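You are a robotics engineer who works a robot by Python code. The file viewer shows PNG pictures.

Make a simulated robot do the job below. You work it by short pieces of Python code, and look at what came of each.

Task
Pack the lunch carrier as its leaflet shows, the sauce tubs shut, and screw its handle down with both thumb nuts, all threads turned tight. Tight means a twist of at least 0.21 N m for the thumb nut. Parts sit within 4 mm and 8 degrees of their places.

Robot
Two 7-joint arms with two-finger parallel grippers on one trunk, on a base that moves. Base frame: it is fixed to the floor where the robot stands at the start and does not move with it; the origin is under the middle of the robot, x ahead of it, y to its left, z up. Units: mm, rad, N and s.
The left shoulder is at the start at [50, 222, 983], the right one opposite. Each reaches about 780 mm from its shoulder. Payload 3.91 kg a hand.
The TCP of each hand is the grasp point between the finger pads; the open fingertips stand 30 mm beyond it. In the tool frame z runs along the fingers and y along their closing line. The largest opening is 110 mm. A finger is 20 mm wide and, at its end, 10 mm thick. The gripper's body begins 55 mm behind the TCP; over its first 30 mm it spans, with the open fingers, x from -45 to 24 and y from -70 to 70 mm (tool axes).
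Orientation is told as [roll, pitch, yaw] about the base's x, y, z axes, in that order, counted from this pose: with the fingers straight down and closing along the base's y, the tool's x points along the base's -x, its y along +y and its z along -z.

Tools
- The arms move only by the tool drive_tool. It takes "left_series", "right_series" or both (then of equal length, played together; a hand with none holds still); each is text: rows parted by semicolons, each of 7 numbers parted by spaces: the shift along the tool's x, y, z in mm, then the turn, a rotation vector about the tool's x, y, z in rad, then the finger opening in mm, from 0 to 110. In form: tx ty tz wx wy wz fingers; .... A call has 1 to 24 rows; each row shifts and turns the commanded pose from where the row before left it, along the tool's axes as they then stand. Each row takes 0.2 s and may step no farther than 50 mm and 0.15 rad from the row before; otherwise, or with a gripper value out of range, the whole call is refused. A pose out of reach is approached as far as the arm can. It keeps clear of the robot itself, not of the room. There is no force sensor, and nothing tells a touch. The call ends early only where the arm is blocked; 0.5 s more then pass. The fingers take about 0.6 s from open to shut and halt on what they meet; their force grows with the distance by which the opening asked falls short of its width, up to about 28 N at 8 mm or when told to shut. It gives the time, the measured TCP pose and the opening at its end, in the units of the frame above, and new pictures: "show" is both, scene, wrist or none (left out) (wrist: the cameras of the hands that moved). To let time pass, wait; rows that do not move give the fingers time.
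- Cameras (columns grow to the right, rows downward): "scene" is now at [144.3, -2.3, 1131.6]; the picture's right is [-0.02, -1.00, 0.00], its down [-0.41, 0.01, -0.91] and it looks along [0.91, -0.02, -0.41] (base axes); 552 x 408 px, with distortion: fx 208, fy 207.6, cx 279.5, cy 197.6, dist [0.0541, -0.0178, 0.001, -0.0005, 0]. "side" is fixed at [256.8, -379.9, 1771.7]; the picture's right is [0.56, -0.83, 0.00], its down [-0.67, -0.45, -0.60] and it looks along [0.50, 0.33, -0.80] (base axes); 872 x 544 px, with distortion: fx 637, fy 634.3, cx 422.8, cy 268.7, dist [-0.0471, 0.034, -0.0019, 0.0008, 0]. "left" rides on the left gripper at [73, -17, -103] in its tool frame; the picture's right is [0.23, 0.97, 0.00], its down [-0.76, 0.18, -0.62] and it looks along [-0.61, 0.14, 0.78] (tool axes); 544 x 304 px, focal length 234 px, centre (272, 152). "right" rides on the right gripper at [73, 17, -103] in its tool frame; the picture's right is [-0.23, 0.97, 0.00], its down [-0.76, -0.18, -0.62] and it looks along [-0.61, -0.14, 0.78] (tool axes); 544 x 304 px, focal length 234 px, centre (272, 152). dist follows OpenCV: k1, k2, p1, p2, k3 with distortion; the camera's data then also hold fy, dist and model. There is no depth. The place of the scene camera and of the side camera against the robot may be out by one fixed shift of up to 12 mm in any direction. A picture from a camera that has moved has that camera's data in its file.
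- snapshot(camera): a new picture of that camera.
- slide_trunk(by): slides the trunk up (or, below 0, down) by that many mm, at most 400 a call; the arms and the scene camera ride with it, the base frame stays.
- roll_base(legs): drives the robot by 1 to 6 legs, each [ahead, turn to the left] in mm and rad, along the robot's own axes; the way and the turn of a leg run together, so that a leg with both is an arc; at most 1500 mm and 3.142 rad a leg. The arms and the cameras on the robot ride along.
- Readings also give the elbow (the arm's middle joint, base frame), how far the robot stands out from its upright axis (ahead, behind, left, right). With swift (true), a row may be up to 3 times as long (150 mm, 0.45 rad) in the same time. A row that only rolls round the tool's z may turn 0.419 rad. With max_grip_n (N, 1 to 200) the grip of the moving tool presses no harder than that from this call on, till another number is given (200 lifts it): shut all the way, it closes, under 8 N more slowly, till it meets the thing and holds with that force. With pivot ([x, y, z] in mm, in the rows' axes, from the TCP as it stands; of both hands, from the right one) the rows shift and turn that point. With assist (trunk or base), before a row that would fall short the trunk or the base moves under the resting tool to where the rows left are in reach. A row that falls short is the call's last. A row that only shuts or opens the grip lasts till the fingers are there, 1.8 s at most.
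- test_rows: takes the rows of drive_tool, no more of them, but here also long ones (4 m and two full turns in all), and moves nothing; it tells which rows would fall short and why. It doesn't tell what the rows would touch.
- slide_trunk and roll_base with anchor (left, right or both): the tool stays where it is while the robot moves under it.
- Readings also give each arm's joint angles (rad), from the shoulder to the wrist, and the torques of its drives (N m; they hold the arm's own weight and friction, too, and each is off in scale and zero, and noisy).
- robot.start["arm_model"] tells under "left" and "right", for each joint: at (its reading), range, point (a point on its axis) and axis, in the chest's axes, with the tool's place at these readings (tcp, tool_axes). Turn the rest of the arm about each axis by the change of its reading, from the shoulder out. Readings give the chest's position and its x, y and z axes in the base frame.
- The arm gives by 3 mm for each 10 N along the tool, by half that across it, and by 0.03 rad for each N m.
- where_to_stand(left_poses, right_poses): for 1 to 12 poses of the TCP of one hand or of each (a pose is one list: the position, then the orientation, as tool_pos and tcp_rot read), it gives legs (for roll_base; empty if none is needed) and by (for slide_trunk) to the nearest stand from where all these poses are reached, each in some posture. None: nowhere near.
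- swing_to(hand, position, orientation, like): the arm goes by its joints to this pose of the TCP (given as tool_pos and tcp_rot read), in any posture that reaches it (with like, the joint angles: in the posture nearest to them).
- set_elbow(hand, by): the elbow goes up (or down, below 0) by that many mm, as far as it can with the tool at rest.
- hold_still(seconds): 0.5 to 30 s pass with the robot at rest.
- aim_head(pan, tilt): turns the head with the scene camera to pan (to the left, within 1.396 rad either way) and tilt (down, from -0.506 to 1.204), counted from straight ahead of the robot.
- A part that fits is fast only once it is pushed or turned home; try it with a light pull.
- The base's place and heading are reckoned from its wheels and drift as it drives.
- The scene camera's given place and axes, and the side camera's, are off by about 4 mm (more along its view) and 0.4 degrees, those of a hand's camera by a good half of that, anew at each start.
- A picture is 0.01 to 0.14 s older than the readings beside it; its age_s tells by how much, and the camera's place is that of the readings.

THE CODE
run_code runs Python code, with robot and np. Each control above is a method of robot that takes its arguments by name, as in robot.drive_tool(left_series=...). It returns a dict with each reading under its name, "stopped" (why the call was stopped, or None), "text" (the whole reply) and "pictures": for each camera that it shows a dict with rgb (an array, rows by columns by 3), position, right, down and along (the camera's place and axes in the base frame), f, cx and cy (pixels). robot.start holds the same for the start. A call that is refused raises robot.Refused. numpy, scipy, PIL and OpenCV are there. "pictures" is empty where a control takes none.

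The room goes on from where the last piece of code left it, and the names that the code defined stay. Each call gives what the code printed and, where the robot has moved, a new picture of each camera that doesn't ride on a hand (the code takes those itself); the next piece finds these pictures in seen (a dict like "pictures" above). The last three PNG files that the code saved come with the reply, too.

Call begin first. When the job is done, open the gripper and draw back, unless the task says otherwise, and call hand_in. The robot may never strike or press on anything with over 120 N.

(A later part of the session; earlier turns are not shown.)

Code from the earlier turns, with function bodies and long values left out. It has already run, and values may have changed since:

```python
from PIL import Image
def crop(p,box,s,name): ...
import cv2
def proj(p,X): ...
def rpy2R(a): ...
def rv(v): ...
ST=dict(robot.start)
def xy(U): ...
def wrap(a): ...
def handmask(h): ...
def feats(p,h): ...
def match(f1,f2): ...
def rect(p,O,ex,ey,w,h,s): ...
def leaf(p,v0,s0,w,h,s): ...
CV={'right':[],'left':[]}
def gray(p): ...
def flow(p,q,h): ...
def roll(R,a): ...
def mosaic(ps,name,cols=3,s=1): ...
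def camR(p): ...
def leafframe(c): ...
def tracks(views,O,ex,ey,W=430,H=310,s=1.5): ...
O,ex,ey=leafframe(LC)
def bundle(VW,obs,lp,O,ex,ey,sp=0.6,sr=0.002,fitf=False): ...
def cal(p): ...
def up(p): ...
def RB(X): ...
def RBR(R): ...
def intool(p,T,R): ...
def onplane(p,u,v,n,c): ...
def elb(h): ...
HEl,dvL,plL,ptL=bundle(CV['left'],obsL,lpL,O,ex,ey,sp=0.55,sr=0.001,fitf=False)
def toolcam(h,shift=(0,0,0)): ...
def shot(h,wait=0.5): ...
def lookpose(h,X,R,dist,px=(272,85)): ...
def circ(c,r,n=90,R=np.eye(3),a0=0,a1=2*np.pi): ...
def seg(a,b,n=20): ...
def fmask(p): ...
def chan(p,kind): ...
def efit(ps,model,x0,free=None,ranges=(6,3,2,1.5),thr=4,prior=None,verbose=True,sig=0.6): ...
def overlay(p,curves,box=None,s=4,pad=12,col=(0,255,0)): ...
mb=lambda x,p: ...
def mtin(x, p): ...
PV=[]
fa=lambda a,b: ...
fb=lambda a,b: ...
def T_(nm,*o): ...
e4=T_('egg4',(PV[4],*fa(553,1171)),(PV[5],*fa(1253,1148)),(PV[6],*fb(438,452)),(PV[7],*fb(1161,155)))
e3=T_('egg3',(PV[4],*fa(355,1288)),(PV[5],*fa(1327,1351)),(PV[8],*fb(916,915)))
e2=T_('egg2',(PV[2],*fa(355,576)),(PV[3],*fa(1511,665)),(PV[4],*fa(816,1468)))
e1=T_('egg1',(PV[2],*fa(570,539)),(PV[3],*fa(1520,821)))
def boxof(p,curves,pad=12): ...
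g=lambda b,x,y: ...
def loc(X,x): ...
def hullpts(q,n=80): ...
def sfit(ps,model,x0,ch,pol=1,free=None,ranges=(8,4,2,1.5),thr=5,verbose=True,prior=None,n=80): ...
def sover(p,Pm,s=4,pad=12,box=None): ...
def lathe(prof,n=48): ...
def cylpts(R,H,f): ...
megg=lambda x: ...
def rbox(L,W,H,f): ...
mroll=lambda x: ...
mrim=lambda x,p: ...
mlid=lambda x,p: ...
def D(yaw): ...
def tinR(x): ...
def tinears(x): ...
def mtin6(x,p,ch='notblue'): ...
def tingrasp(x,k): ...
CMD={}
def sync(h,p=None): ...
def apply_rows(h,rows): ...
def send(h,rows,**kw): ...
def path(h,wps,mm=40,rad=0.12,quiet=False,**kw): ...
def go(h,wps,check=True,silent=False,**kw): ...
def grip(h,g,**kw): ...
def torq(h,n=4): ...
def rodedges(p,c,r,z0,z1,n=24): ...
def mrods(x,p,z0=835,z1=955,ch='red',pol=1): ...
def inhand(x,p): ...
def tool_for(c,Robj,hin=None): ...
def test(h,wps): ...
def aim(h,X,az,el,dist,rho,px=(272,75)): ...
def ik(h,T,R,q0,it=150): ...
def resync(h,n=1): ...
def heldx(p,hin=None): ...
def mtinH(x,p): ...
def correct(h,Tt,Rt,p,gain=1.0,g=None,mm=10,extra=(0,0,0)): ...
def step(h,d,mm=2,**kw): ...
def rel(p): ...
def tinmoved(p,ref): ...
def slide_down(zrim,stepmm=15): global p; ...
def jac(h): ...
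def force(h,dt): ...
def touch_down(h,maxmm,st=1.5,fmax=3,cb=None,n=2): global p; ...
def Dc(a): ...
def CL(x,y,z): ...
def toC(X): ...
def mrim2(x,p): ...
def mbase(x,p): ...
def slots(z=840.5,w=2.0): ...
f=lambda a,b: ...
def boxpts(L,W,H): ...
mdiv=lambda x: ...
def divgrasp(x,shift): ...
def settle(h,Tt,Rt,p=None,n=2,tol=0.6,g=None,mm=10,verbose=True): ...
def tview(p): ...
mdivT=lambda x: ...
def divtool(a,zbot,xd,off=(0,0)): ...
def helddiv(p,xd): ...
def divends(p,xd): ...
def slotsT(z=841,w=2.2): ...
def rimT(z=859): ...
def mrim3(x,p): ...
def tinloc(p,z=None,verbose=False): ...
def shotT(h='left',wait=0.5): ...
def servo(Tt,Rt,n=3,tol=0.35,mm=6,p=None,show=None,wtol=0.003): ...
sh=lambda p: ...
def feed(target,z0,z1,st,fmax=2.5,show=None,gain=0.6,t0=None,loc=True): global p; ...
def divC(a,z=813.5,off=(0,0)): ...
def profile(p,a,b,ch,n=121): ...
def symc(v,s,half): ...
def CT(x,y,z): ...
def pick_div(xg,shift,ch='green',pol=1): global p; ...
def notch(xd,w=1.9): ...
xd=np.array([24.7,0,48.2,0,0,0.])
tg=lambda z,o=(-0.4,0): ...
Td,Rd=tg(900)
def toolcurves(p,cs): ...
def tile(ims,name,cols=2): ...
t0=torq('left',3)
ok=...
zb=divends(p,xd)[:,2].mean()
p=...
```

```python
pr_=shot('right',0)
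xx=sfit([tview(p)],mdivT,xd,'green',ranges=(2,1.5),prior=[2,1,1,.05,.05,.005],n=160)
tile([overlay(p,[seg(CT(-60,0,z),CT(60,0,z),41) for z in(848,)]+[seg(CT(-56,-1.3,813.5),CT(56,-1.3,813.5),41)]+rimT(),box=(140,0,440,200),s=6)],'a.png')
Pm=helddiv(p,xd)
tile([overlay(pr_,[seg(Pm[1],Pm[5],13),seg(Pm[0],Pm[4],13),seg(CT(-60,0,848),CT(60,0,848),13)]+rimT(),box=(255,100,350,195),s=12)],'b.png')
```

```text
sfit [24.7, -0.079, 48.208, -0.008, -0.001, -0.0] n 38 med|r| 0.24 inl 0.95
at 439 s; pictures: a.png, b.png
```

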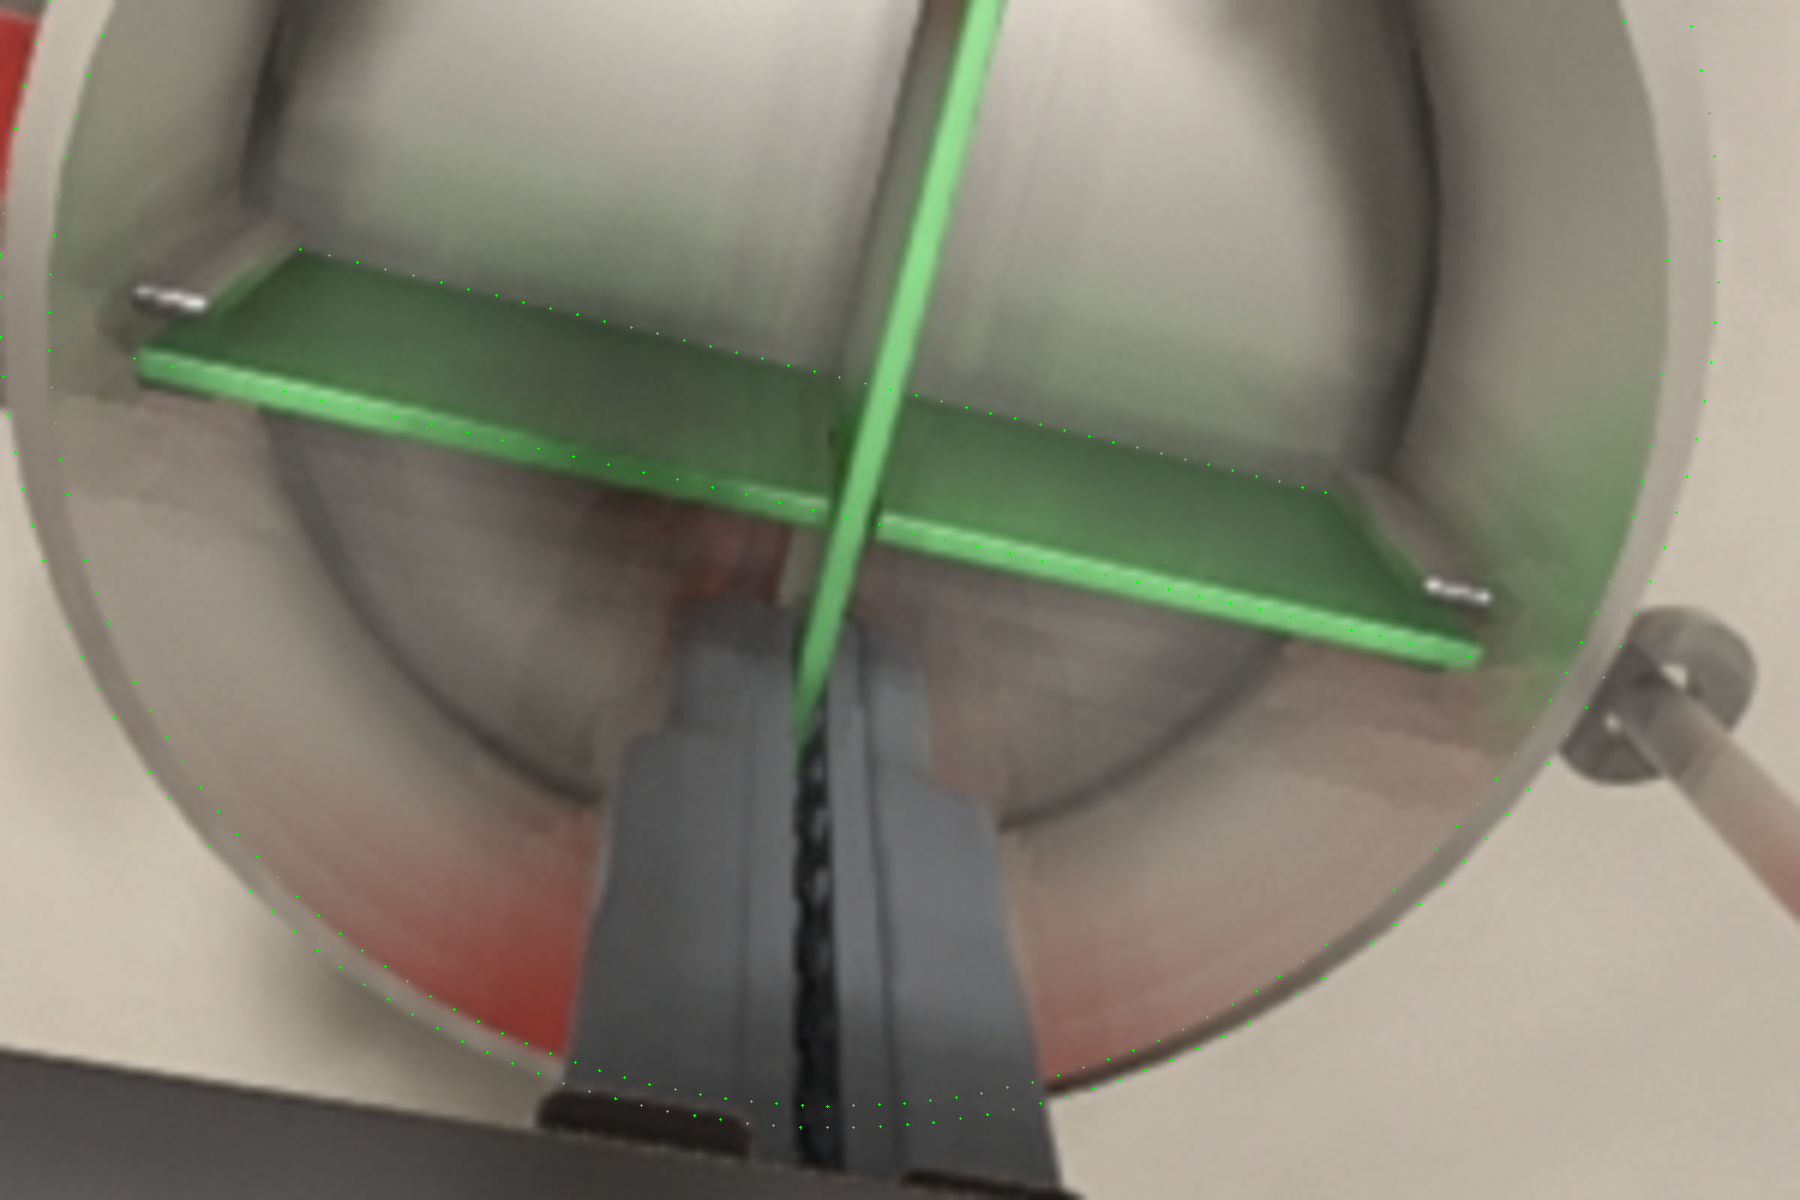

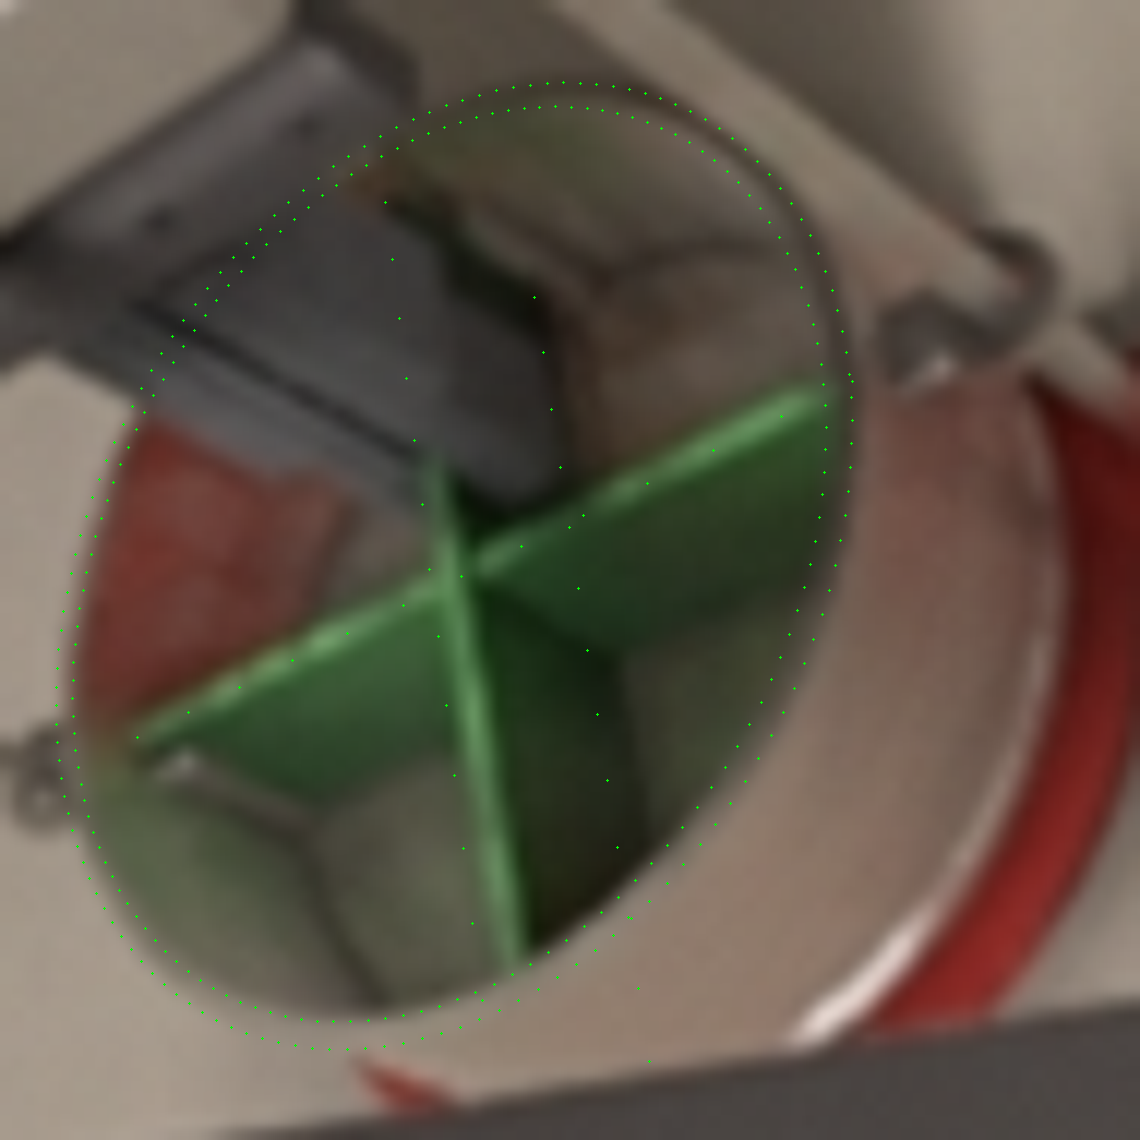

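```python
step('left',[0,0,0.8]);grip('left',14);p0=shotT()
go('left',[(CMD['left'][0]+[0,0,30],None,None,8),(CMD['left'][0]+[0,0,60],None,None,15),(CL(0,0,935),None,50,15)]);pa=shotT()
go('left',[(CL(0,0,1025),None,50,25),(CL(0,0,1025),Dc(0.1),50),(CL(0,0,935),None,50,20)]);pb=shotT();pr_=shot('right',0)
def mcross(x,p):
    # top faces: x = y1,z1a,z1b,x2,z2a,z2b
    out=[]
    for a,b in((CT(-56,x[0],x[1]),CT(56,x[0],x[2])),(CT(x[3],-56,x[4]),CT(x[3],56,x[5]))):
        t=(b-a)/np.linalg.norm(b-a);n=np.array([-t[1],t[0],0])*1.27
        out+=[(*seg(a-n,b-n,40),'G',1),(*seg(b+n,a+n,40),'G',1)]
    return out
xc=efit([pa,pb],mcross,[0,848,848,0,848,848],ranges=(2.5,1.5,1))
tile([overlay(q,mcross(xc,q)+rimT(),box=(160,0,400,170),s=4) for q in(pa,pb)]+[overlay(pr_,mcross(xc,0)+rimT(),box=(255,100,350,195),s=8)],'a.png')
```

```text
gap 13.4 
l xyz [ 706.5 -270.6  936.1] err [0.2 0.  1.1] [ 2. -1.  2.] gap 50.4 q [ 1.55  0.39 -1.51  1.35  1.54 -1.62  2.18] elb [ 718.  114. 1117.] 
l xyz [ 707.  -270.5  935.8] err [0.7 0.1 0.8] [-2. -1.  3.] gap 50.4 q [ 1.52  0.39 -1.46  1.36  1.5  -1.64  0.71] elb [ 718.  112. 1105.] 
fit [-0.387, 848.367, 848.58, -0.184, 848.869, 849.802] n 284 med|r| 0.12 inl 0.96
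at 448 s; pictures: scene, side, a.png
```

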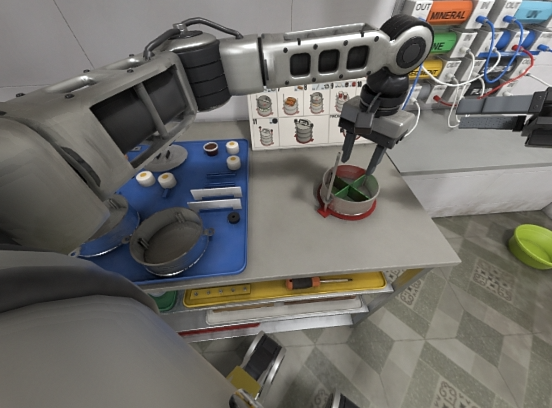

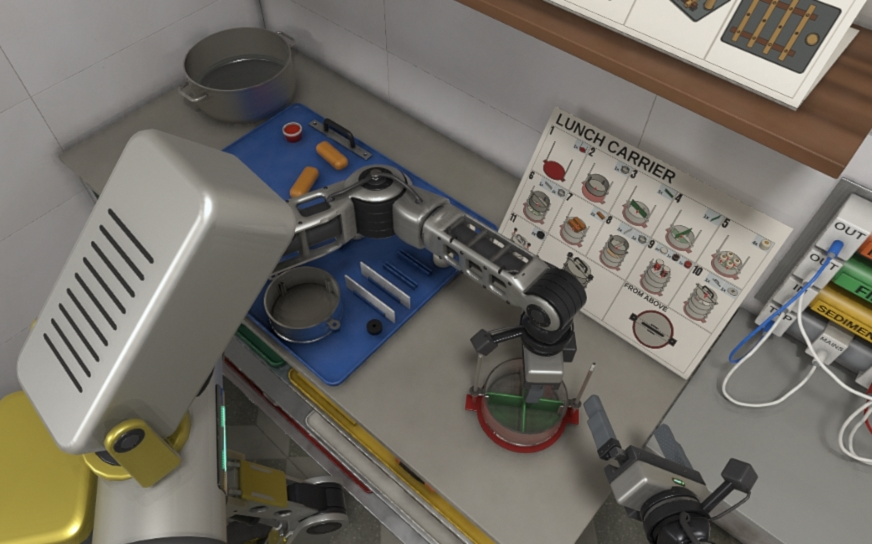

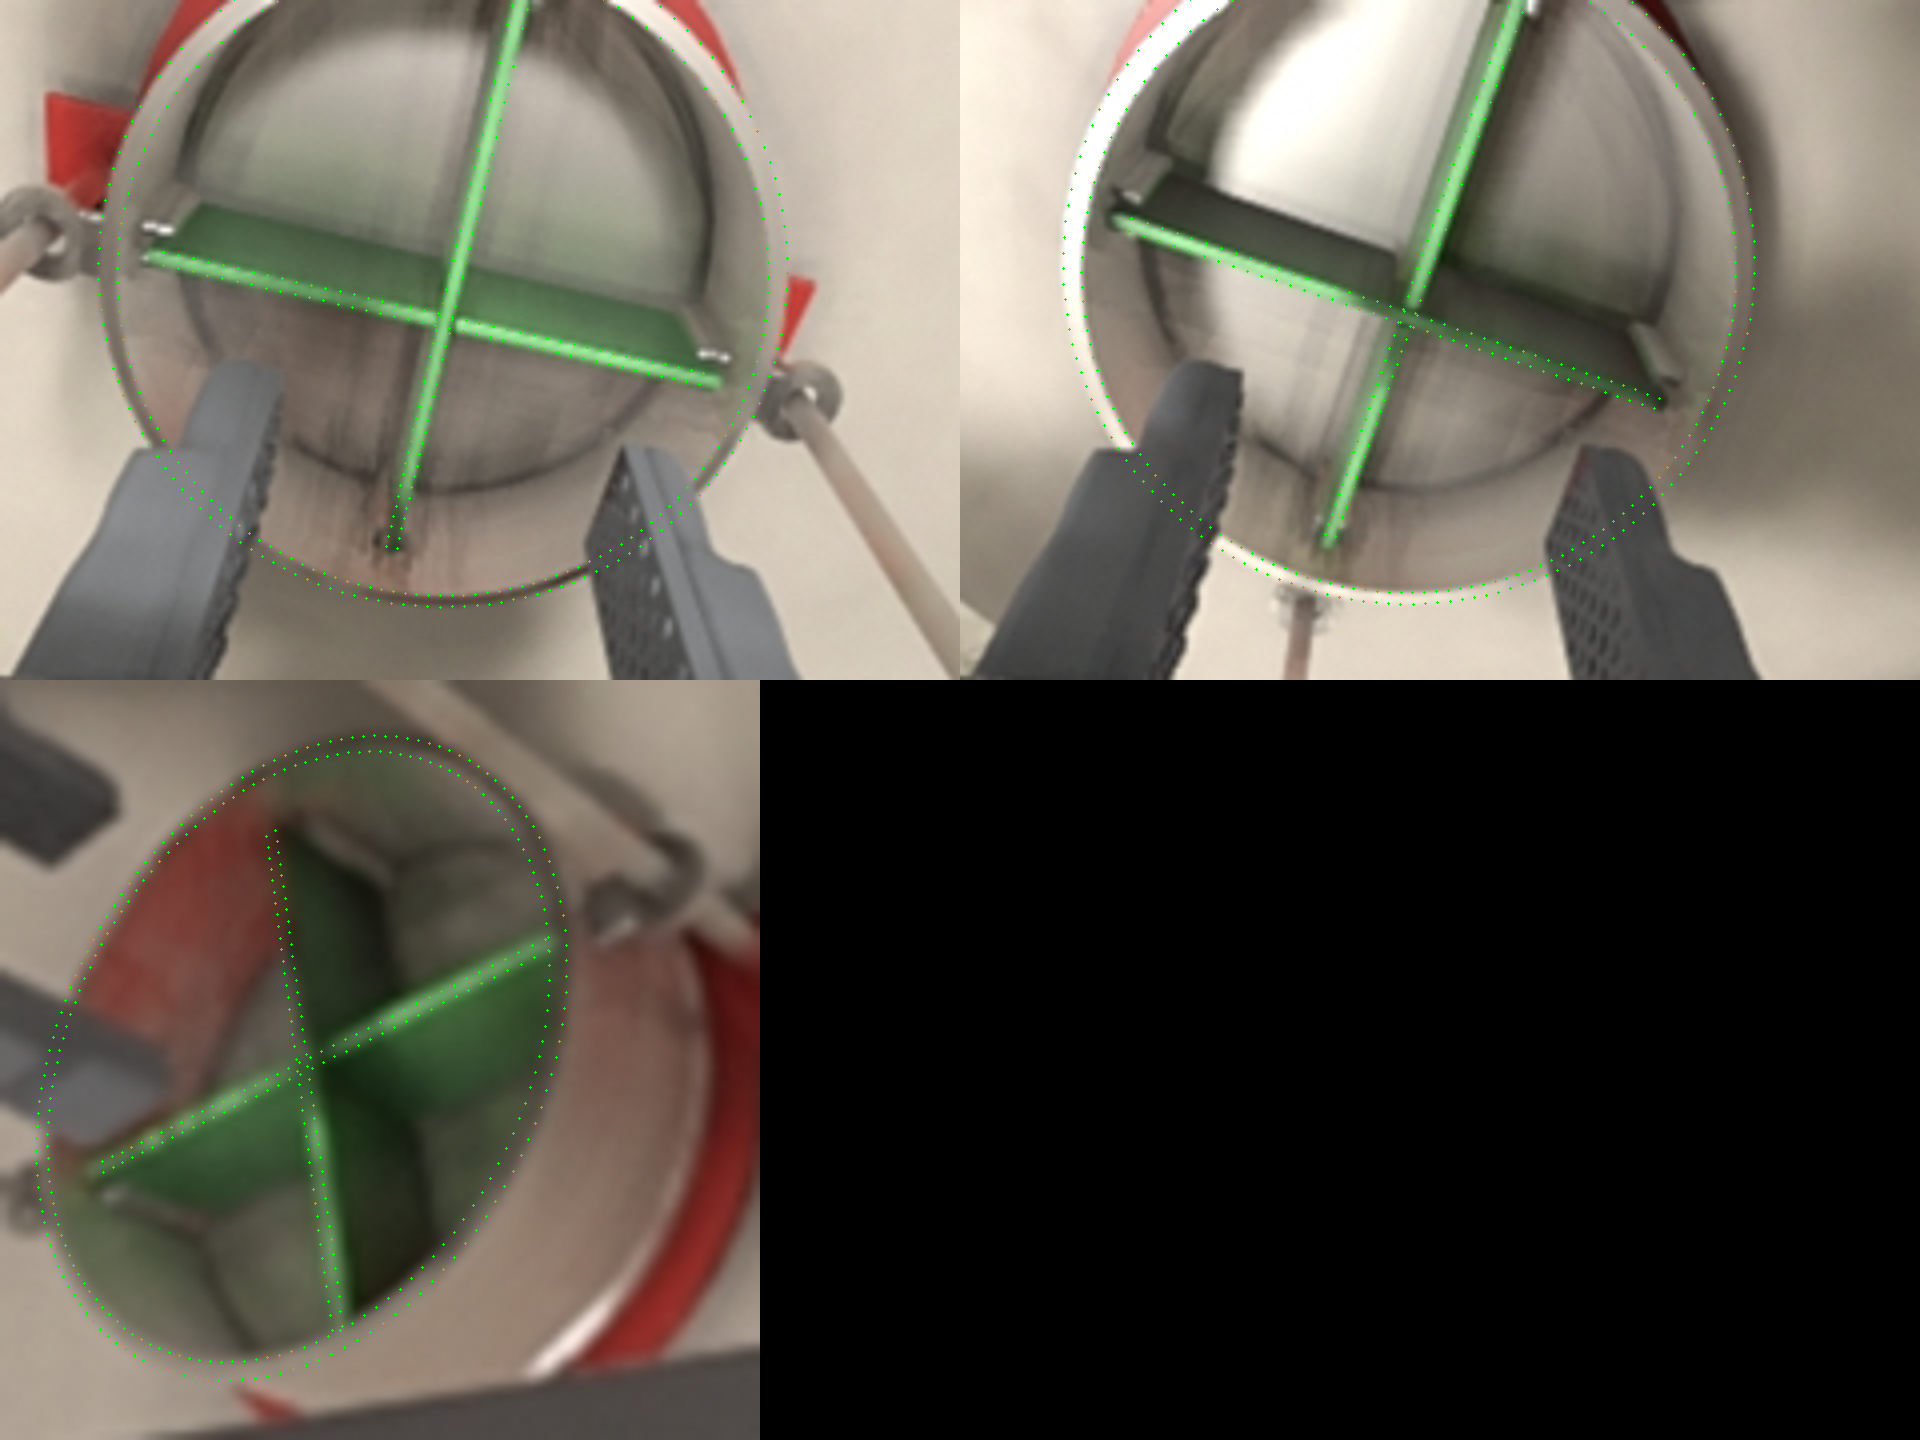

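```python
go('left',[(CL(0,0,1025),None,0,25),(CL(0,0,1025),Dc(np.pi/2),0),(CT(0,0,890),None,0,20)])
p=servo(CT(0,0,885),Dc(np.pi/2),n=1)
touch_down('left',14,st=1.3,fmax=8,cb=lambda p:'rim-corrected z %.1f'%(p['T'][2]-tinloc(p)[2]))
go('left',[(CMD['left'][0]+[0,0,20],None,None,8),(CL(0,0,1030),None,None,25)])
# leaflet: average all views
def mosaic_leaf(views,dvs,pl,x0,y0,w,h,s,ref=None):
    n=np.cross(ex,ey);acc=0;ws=0
    for q,d in zip(views,dvs):
        q=cal(q);q['position']=q['position']+d[:3];Rd=rv(d[3:]/1000)
        for k in('right','down','along'): q[k]=Rd@q[k]
        O2=O+x0*ex+y0*ey+(pl[0]+pl[1]*(x0-200)/1000+pl[2]*(y0-150)/1000)*n;e1=ex+pl[1]/1000*n;e2=ey+pl[2]/1000*n
        im=rect(q,O2,e1,e2,w,h,s).astype(float);m=rect({**q,'rgb':handmask(q['hand'])},O2,e1,e2,w,h,s)>250
        c=O2+w/2*e1+h/2*e2;qq=proj(q,[c,c+e1,c+e2]);res=np.linalg.svd(qq[1:]-qq[0])[1].min()
        if m.mean()<0.6: continue
        wt=m[...,None]*res**6;acc=acc+im*wt*200/np.percentile(im[m],80);ws=ws+wt
    return np.clip(acc/(ws+1e-9),0,255).astype(np.uint8)
def sharpen(a,s): return np.clip(a+1.2*(a.astype(float)-cv2.GaussianBlur(a,(0,0),s)),0,255).astype(np.uint8)
PAN={}
for nm,x0,y0 in(('5',335,60),('7',100,150),('9',255,150)):
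    PAN[nm]=sharpen(mosaic_leaf(CV['left'],dvL,plL,x0,y0,75,80,12),12)
tile([PAN['5'],PAN['7']],'a.png');tile([PAN['9']],'b.png')
```

```text
l xyz [ 704.5 -269.9  890.2] err [-1.4  1.   0.2] [ 1. -2. -0.] gap 0.0 q [ 1.44  0.39 -1.49  1.35  1.44 -1.57  2.18] elb [ 716.  114. 1082.] 
  lacks [ 0.34  1.14 -5.7 ] [1.6 0.6 0.4] d [-0.17  0.68 -0.05] 
  lacks [-0.41  0.35  0.11] [ 0.  -0.7  0.9] d [ 0.34  0.71 -0.33] 
z 883.3 cmd 883.0 F [ 0.   0.1 -0.1] rim-corrected z 883.9
z 881.9 cmd 881.7 F [-0.  -0.1 -0. ] rim-corrected z 881.9
z 880.1 cmd 880.4 F [ 0.2 -0.2  0. ] rim-corrected z 881.0
z 879.1 cmd 879.1 F [ 0.   0.  -0.4] rim-corrected z 879.5
z 878.3 cmd 877.8 F [ 0.2  0.1 -0.1] rim-corrected z 878.5
z 878.3 cmd 876.5 F [ 0.2 -0.3  2.5] rim-corrected z 878.5
z 878.2 cmd 875.2 F [0.  0.8 6.4] rim-corrected z 878.5
z 878.2 cmd 873.9 F [-0.1  1.3  8.5] rim-corrected z 878.5
l xyz [ 705.4 -271.2 1031.5] err [-0.9 -0.6  1.5] [-2. -1.  0.] gap 0.0 q [ 1.64  0.36 -1.35  1.3   1.57 -1.82  2.17] elb [ 718.  109. 1150.]
at 470 s; pictures: scene, side, a.png, b.png
```

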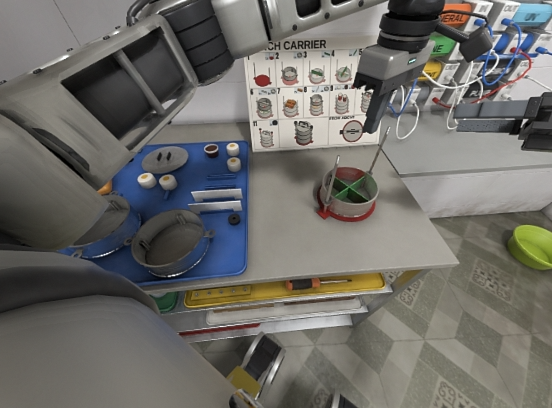

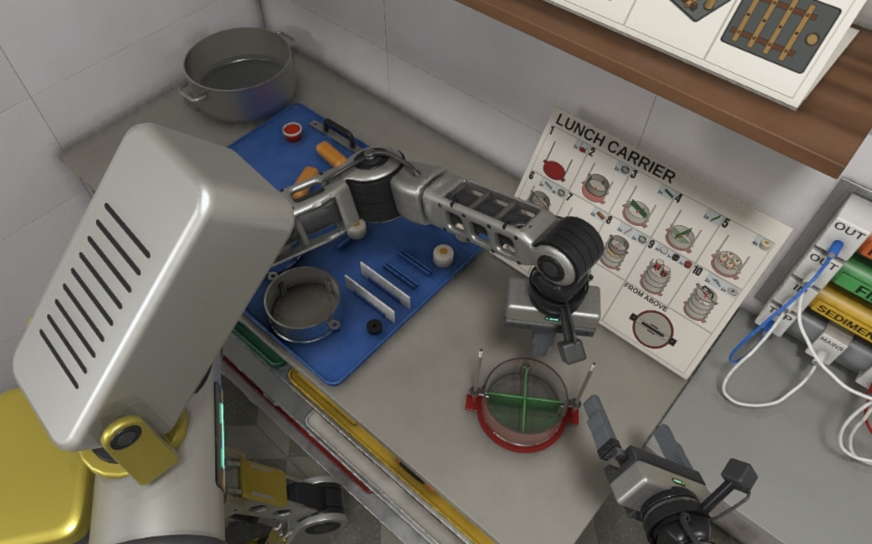

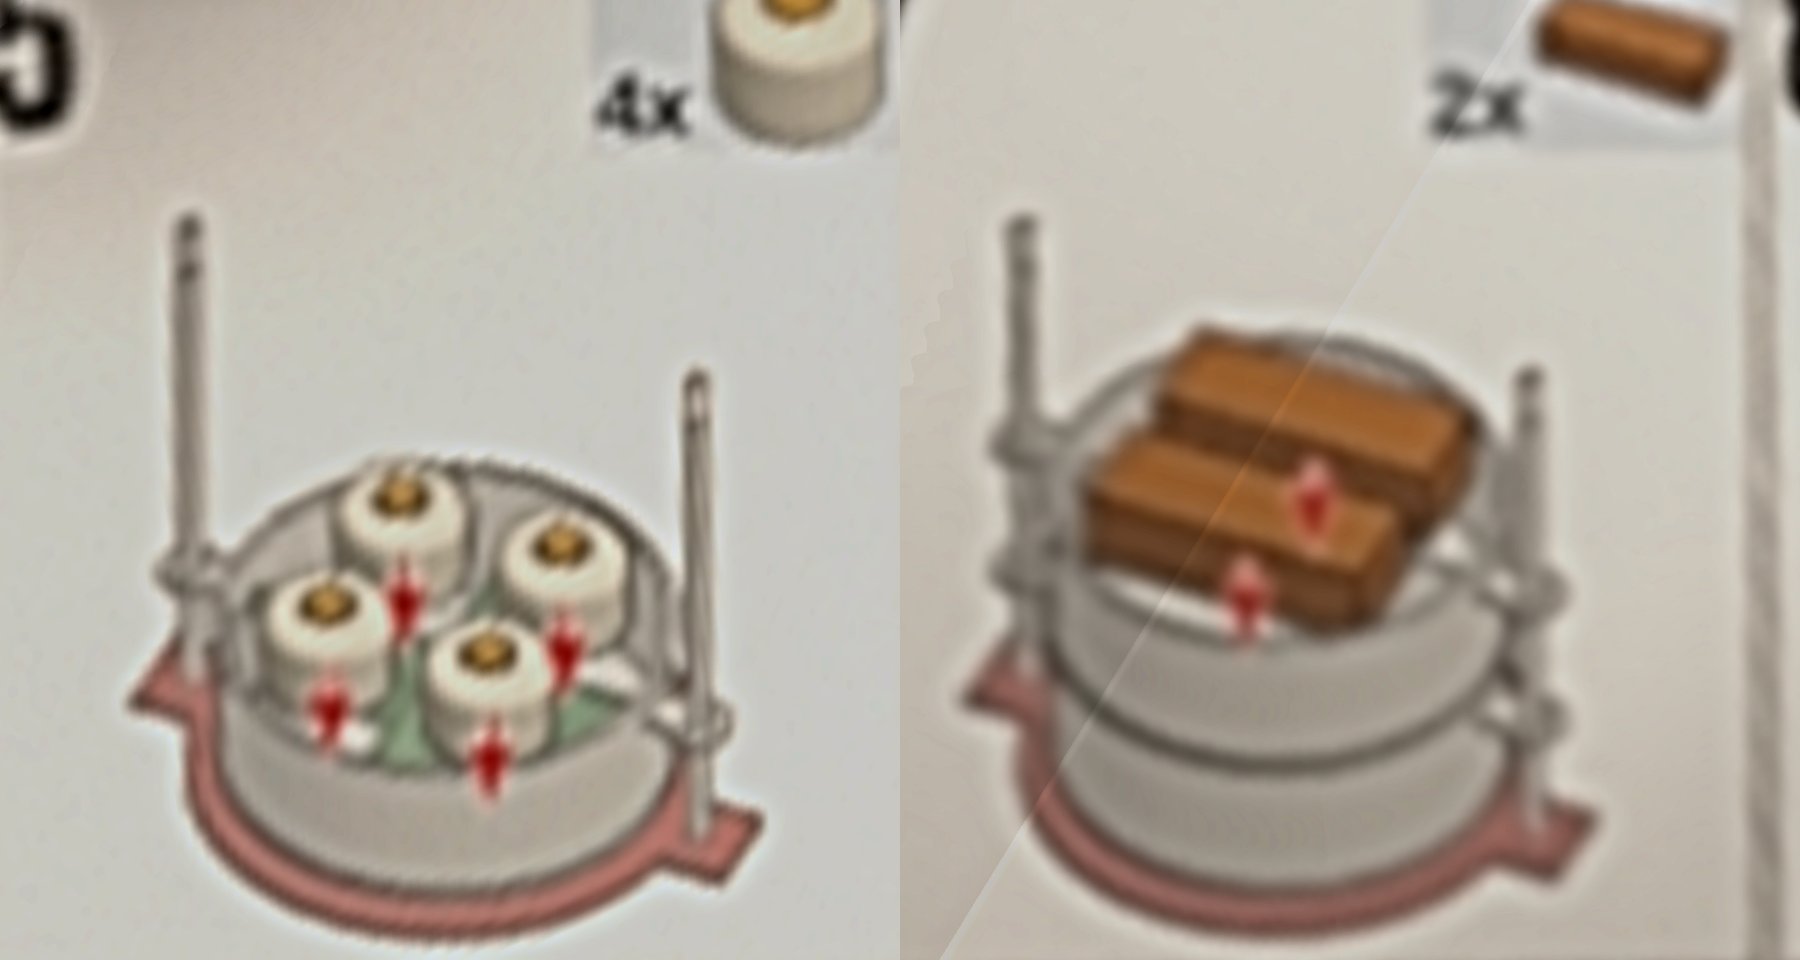

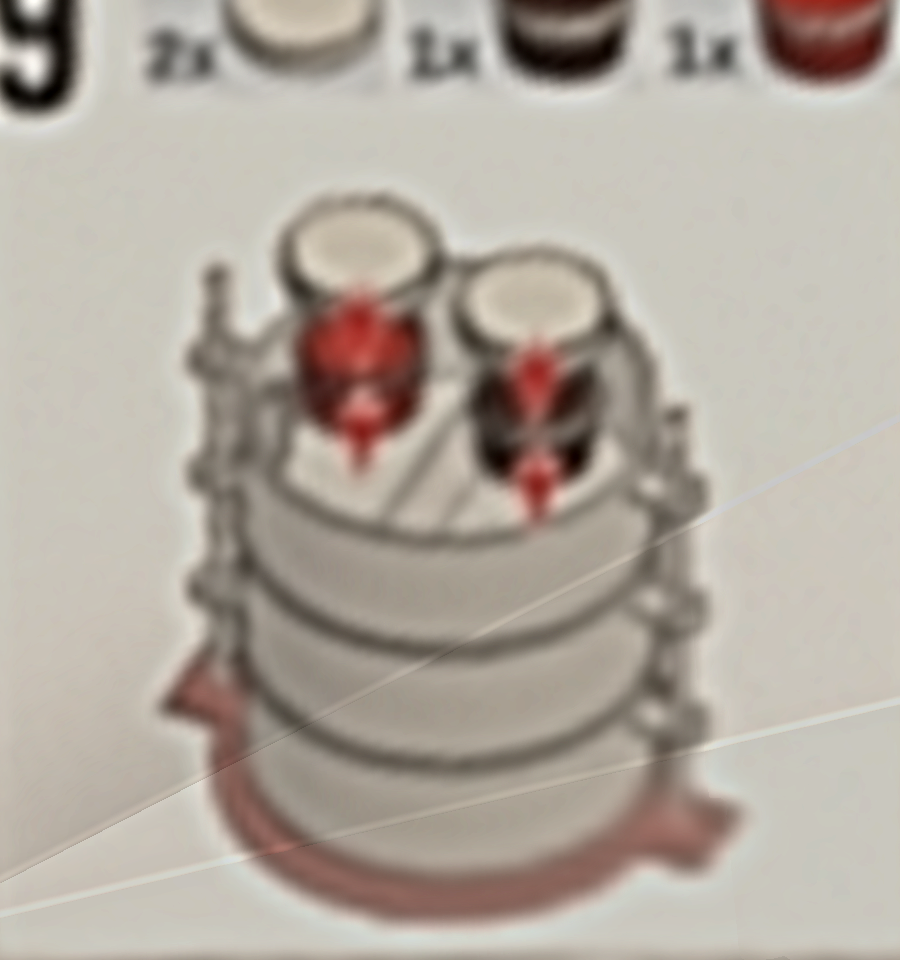

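```python
resync('right');step('right',-80*CMD['right'][1][:,2]*0+np.array([-55,-45,10]),mm=25)
TH=0.18;ZT=804.5
def myolk(x,p): return [(*circ(x[:3],x[3],40),'B',-1)]
for nm,e,vs in(('e4',e4,(4,5,6,7)),('e3',e3,(4,5,8)),('e2',e2,(2,3)),('e1',e1,(2,3))):
    efit([PV[i] for i in vs],myolk,[*e,7.2],ranges=(3,2,1.5))
def eggtool(c,psi,th=TH,dz=51.3,dx=1.8):
    """c: middle of the egg's bottom"""
    R=rpy2R([0,th,psi]);xh=np.array([-np.cos(psi),-np.sin(psi),0]);return np.array(c,float)+np.sign(th)*dx*xh+[0,0,dz],R
def hover_egg(e,psi,th=TH):
    global p
    G,Rg=eggtool([e[0],e[1],ZT],psi,th)
    go('left',[(xy([810,40,1030]),Rg,50),(G+[0,0,90],Rg,50),(G+[0,0,35],Rg,50,20)])
    pa=shot('left');y=efit([pa],myolk,[e[0],e[1],831.5,7.2],free=[0,1,3],ranges=(5,3,1.5))
    G,Rg=eggtool([y[0],y[1],ZT],psi,th);p=settle('left',G,Rg,pa,n=1)
    y2=efit([p],myolk,y,free=[0,1,3],ranges=(3,1.5));G,Rg=eggtool([y2[0],y2[1],ZT],psi,th);print('lacks',G-p['T'])
    return y2,G,Rg,pa
y,G,Rg,pa=hover_egg(e4,-0.9)
xe=sfit([pa,p],megg,[y[0],y[1],ZT,18,27.5,4],'R',free=[0,1,3,4,5],ranges=(3,2,1.5))
tile([sover(q,megg(xe),box=(200,30,360,190),s=6) for q in(pa,p)],'a.png')
tile([sharpen(mosaic_leaf(CV['left'],dvL,plL,375,48,40,30,20),20)],'b.png')
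```

```text
fit [891.316, 4.305, 831.314, 7.478] n 160 med|r| 0.33 inl 0.79
fit [966.183, 2.422, 832.519, 7.468] n 120 med|r| 0.12 inl 0.82
fit [851.977, 182.503, 830.859, 7.573] n 80 med|r| 0.16 inl 0.91
fit [871.338, 238.927, 830.856, 7.316] n 65 med|r| 0.13 inl 0.94
l xyz [890.4   4.3 890.7] err [ 0.1 -1.  -0.1] [4. 0. 1.] gap 50.5 q [ 1.59  1.07 -1.72  1.35  1.63 -1.62  0.14] elb [ 712.  310. 1115.] 
fit [891.468, 3.468, 831.5, 7.652] n 40 med|r| 0.04 inl 1.00
settled, lacks [ 1.1  -1.36 -0.14] [-1.1 -0.7 -1.2]
fit [890.769, 4.495, 831.5, 7.673] n 40 med|r| 0.07 inl 1.00
lacks [ 0.4  -0.34 -0.14]
sfit [892.558, 2.92, 804.5, -5.819, 17.393, -25.643] n 156 med|r| 0.26 inl 0.76
at 478 s; pictures: scene, side, a.png, b.png
```

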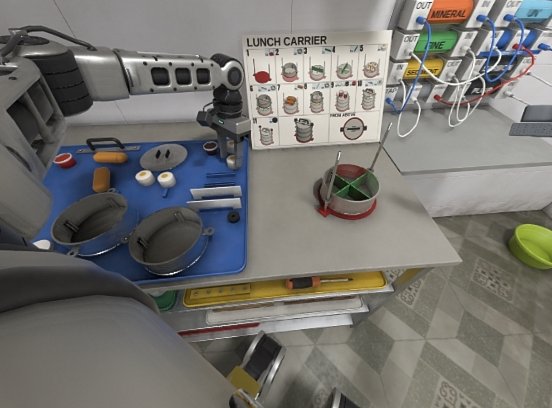

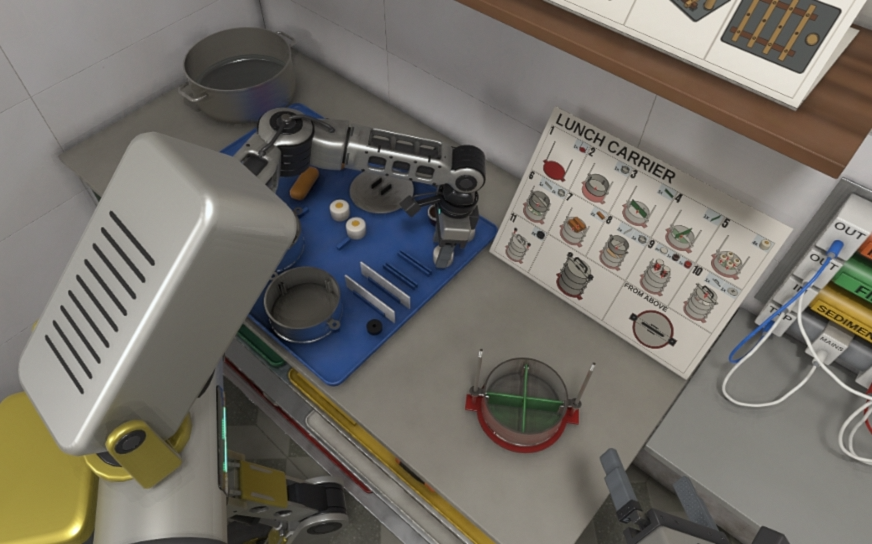

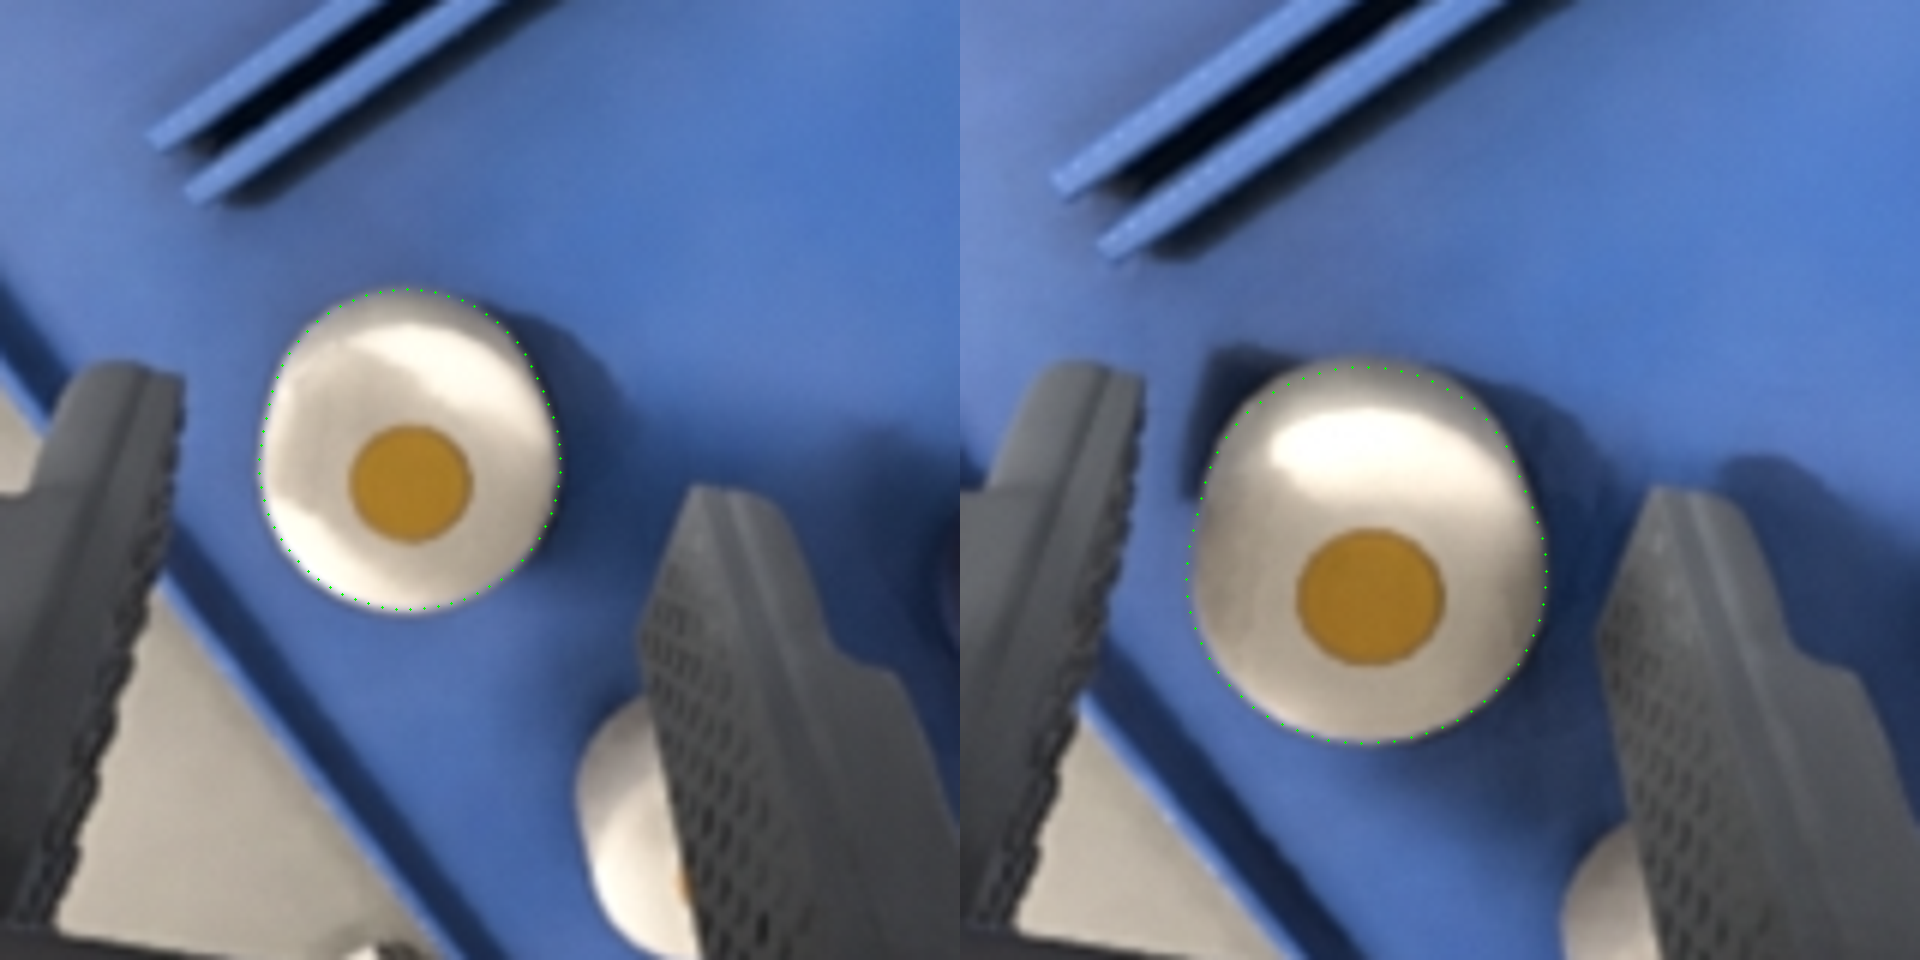

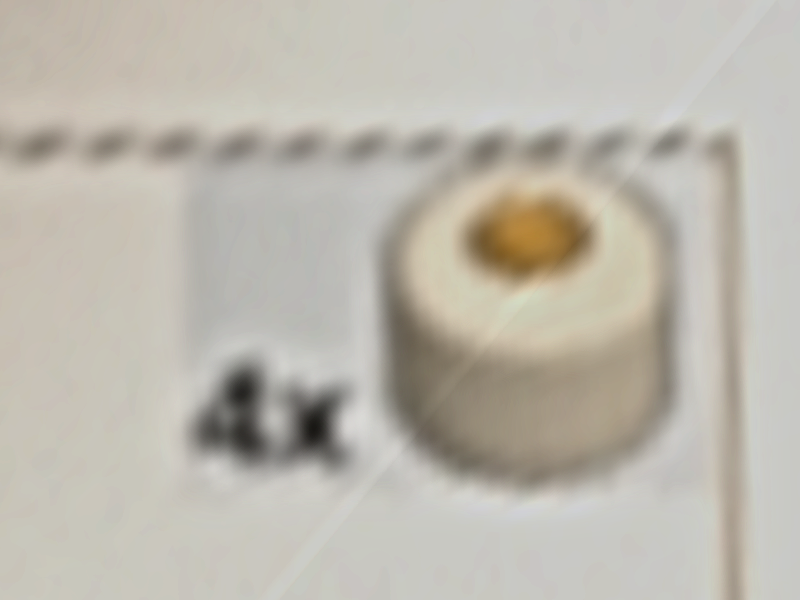

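```python
def eggpts(R,Hc=22.,Hd=4.8):
    t=np.linspace(0,np.pi/2,7);return lathe([(R-1.5,0),(R,1.5)]+[(R*np.cos(a),Hc+Hd*np.sin(a)) for a in t])
megg=lambda x:eggpts(x[3],x[4],x[5])+x[:3]
for q,c in((pa,[891.47,3.47]),(p,y[:2])): xe=sfit([q],megg,[c[0],c[1],ZT,18.5,22,4.8],'R',free=[0,1,3],ranges=(3,2,1.5))
G,Rg=eggtool([y[0],y[1],ZT],-0.9,dz=47.8,dx=2.3);p=settle('left',G,Rg,p,n=1)
y=efit([p],myolk,[y[0],y[1],831.5,7.65],free=[0,1],ranges=(3,1.5));G,Rg=eggtool([y[0],y[1],ZT],-0.9,dz=47.8,dx=2.3);print(p['R'].T@(G-p['T']))
p=settle('left',G,Rg,p,n=1,tol=0.4);y=efit([p],myolk,y,free=[0,1],ranges=(3,1.5));print('yolk in tool',p['R'].T@(y[:3]-p['T']))
grip('left',0,max_grip_n=10);pc=shot('left');print(ST['left_finger_gap'])
def yolkT(p,y0,Rn):
    """yolk in the tool frame; Rn: axes of the egg in the tool frame"""
    m=lambda x,q:[(*circ(x[:3],7.65,40,Rn),'B',-1)]
    return efit([tview(p)],m,y0,ranges=(3,1.5),prior=[2,2,1]),m
yt,m=yolkT(pc,p['R'].T@(y[:3]-p['T']),p['R'].T)
step('left',[0,0,12],mm=4);step('left',[0,0,30],mm=15);pd=shot('left');yt2,m=yolkT(pd,yt,p['R'].T);print(ST['left_finger_gap'])
tile([overlay(tview(q),m(yt2,0),box=(200,30,360,190),s=6) for q in(pc,pd)],'a.png')
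```

```text
sfit [891.609, 3.249, 804.5, 19.15, 22.0, 4.8] n 80 med|r| 0.12 inl 1.00
sfit [891.0, 4.251, 804.5, 19.162, 22.0, 4.8] n 80 med|r| 0.14 inl 0.93
settled, lacks [ 1.04  1.94 -0.5 ] [-0.9 -0.4 -0.4]
fit [890.225, 2.339, 831.5, 7.65] n 40 med|r| 0.12 inl 1.00
[-0.56  0.25  0.4 ]
settled, lacks [-0.95 -1.28 -0.13] [-0.1  0.3 -0.4]
fit [890.58, 3.811, 831.5, 7.65] n 40 med|r| 0.12 inl 1.00
yolk in tool [-5.49 -0.35 20.27]
gap 36.1 
36.1
fit [-5.024, 0.113, 18.997] n 43 med|r| 0.07 inl 0.98
fit [-4.988, 0.071, 18.933] n 43 med|r| 0.04 inl 1.00
36.1
at 484 s; pictures: scene, side, a.png
```

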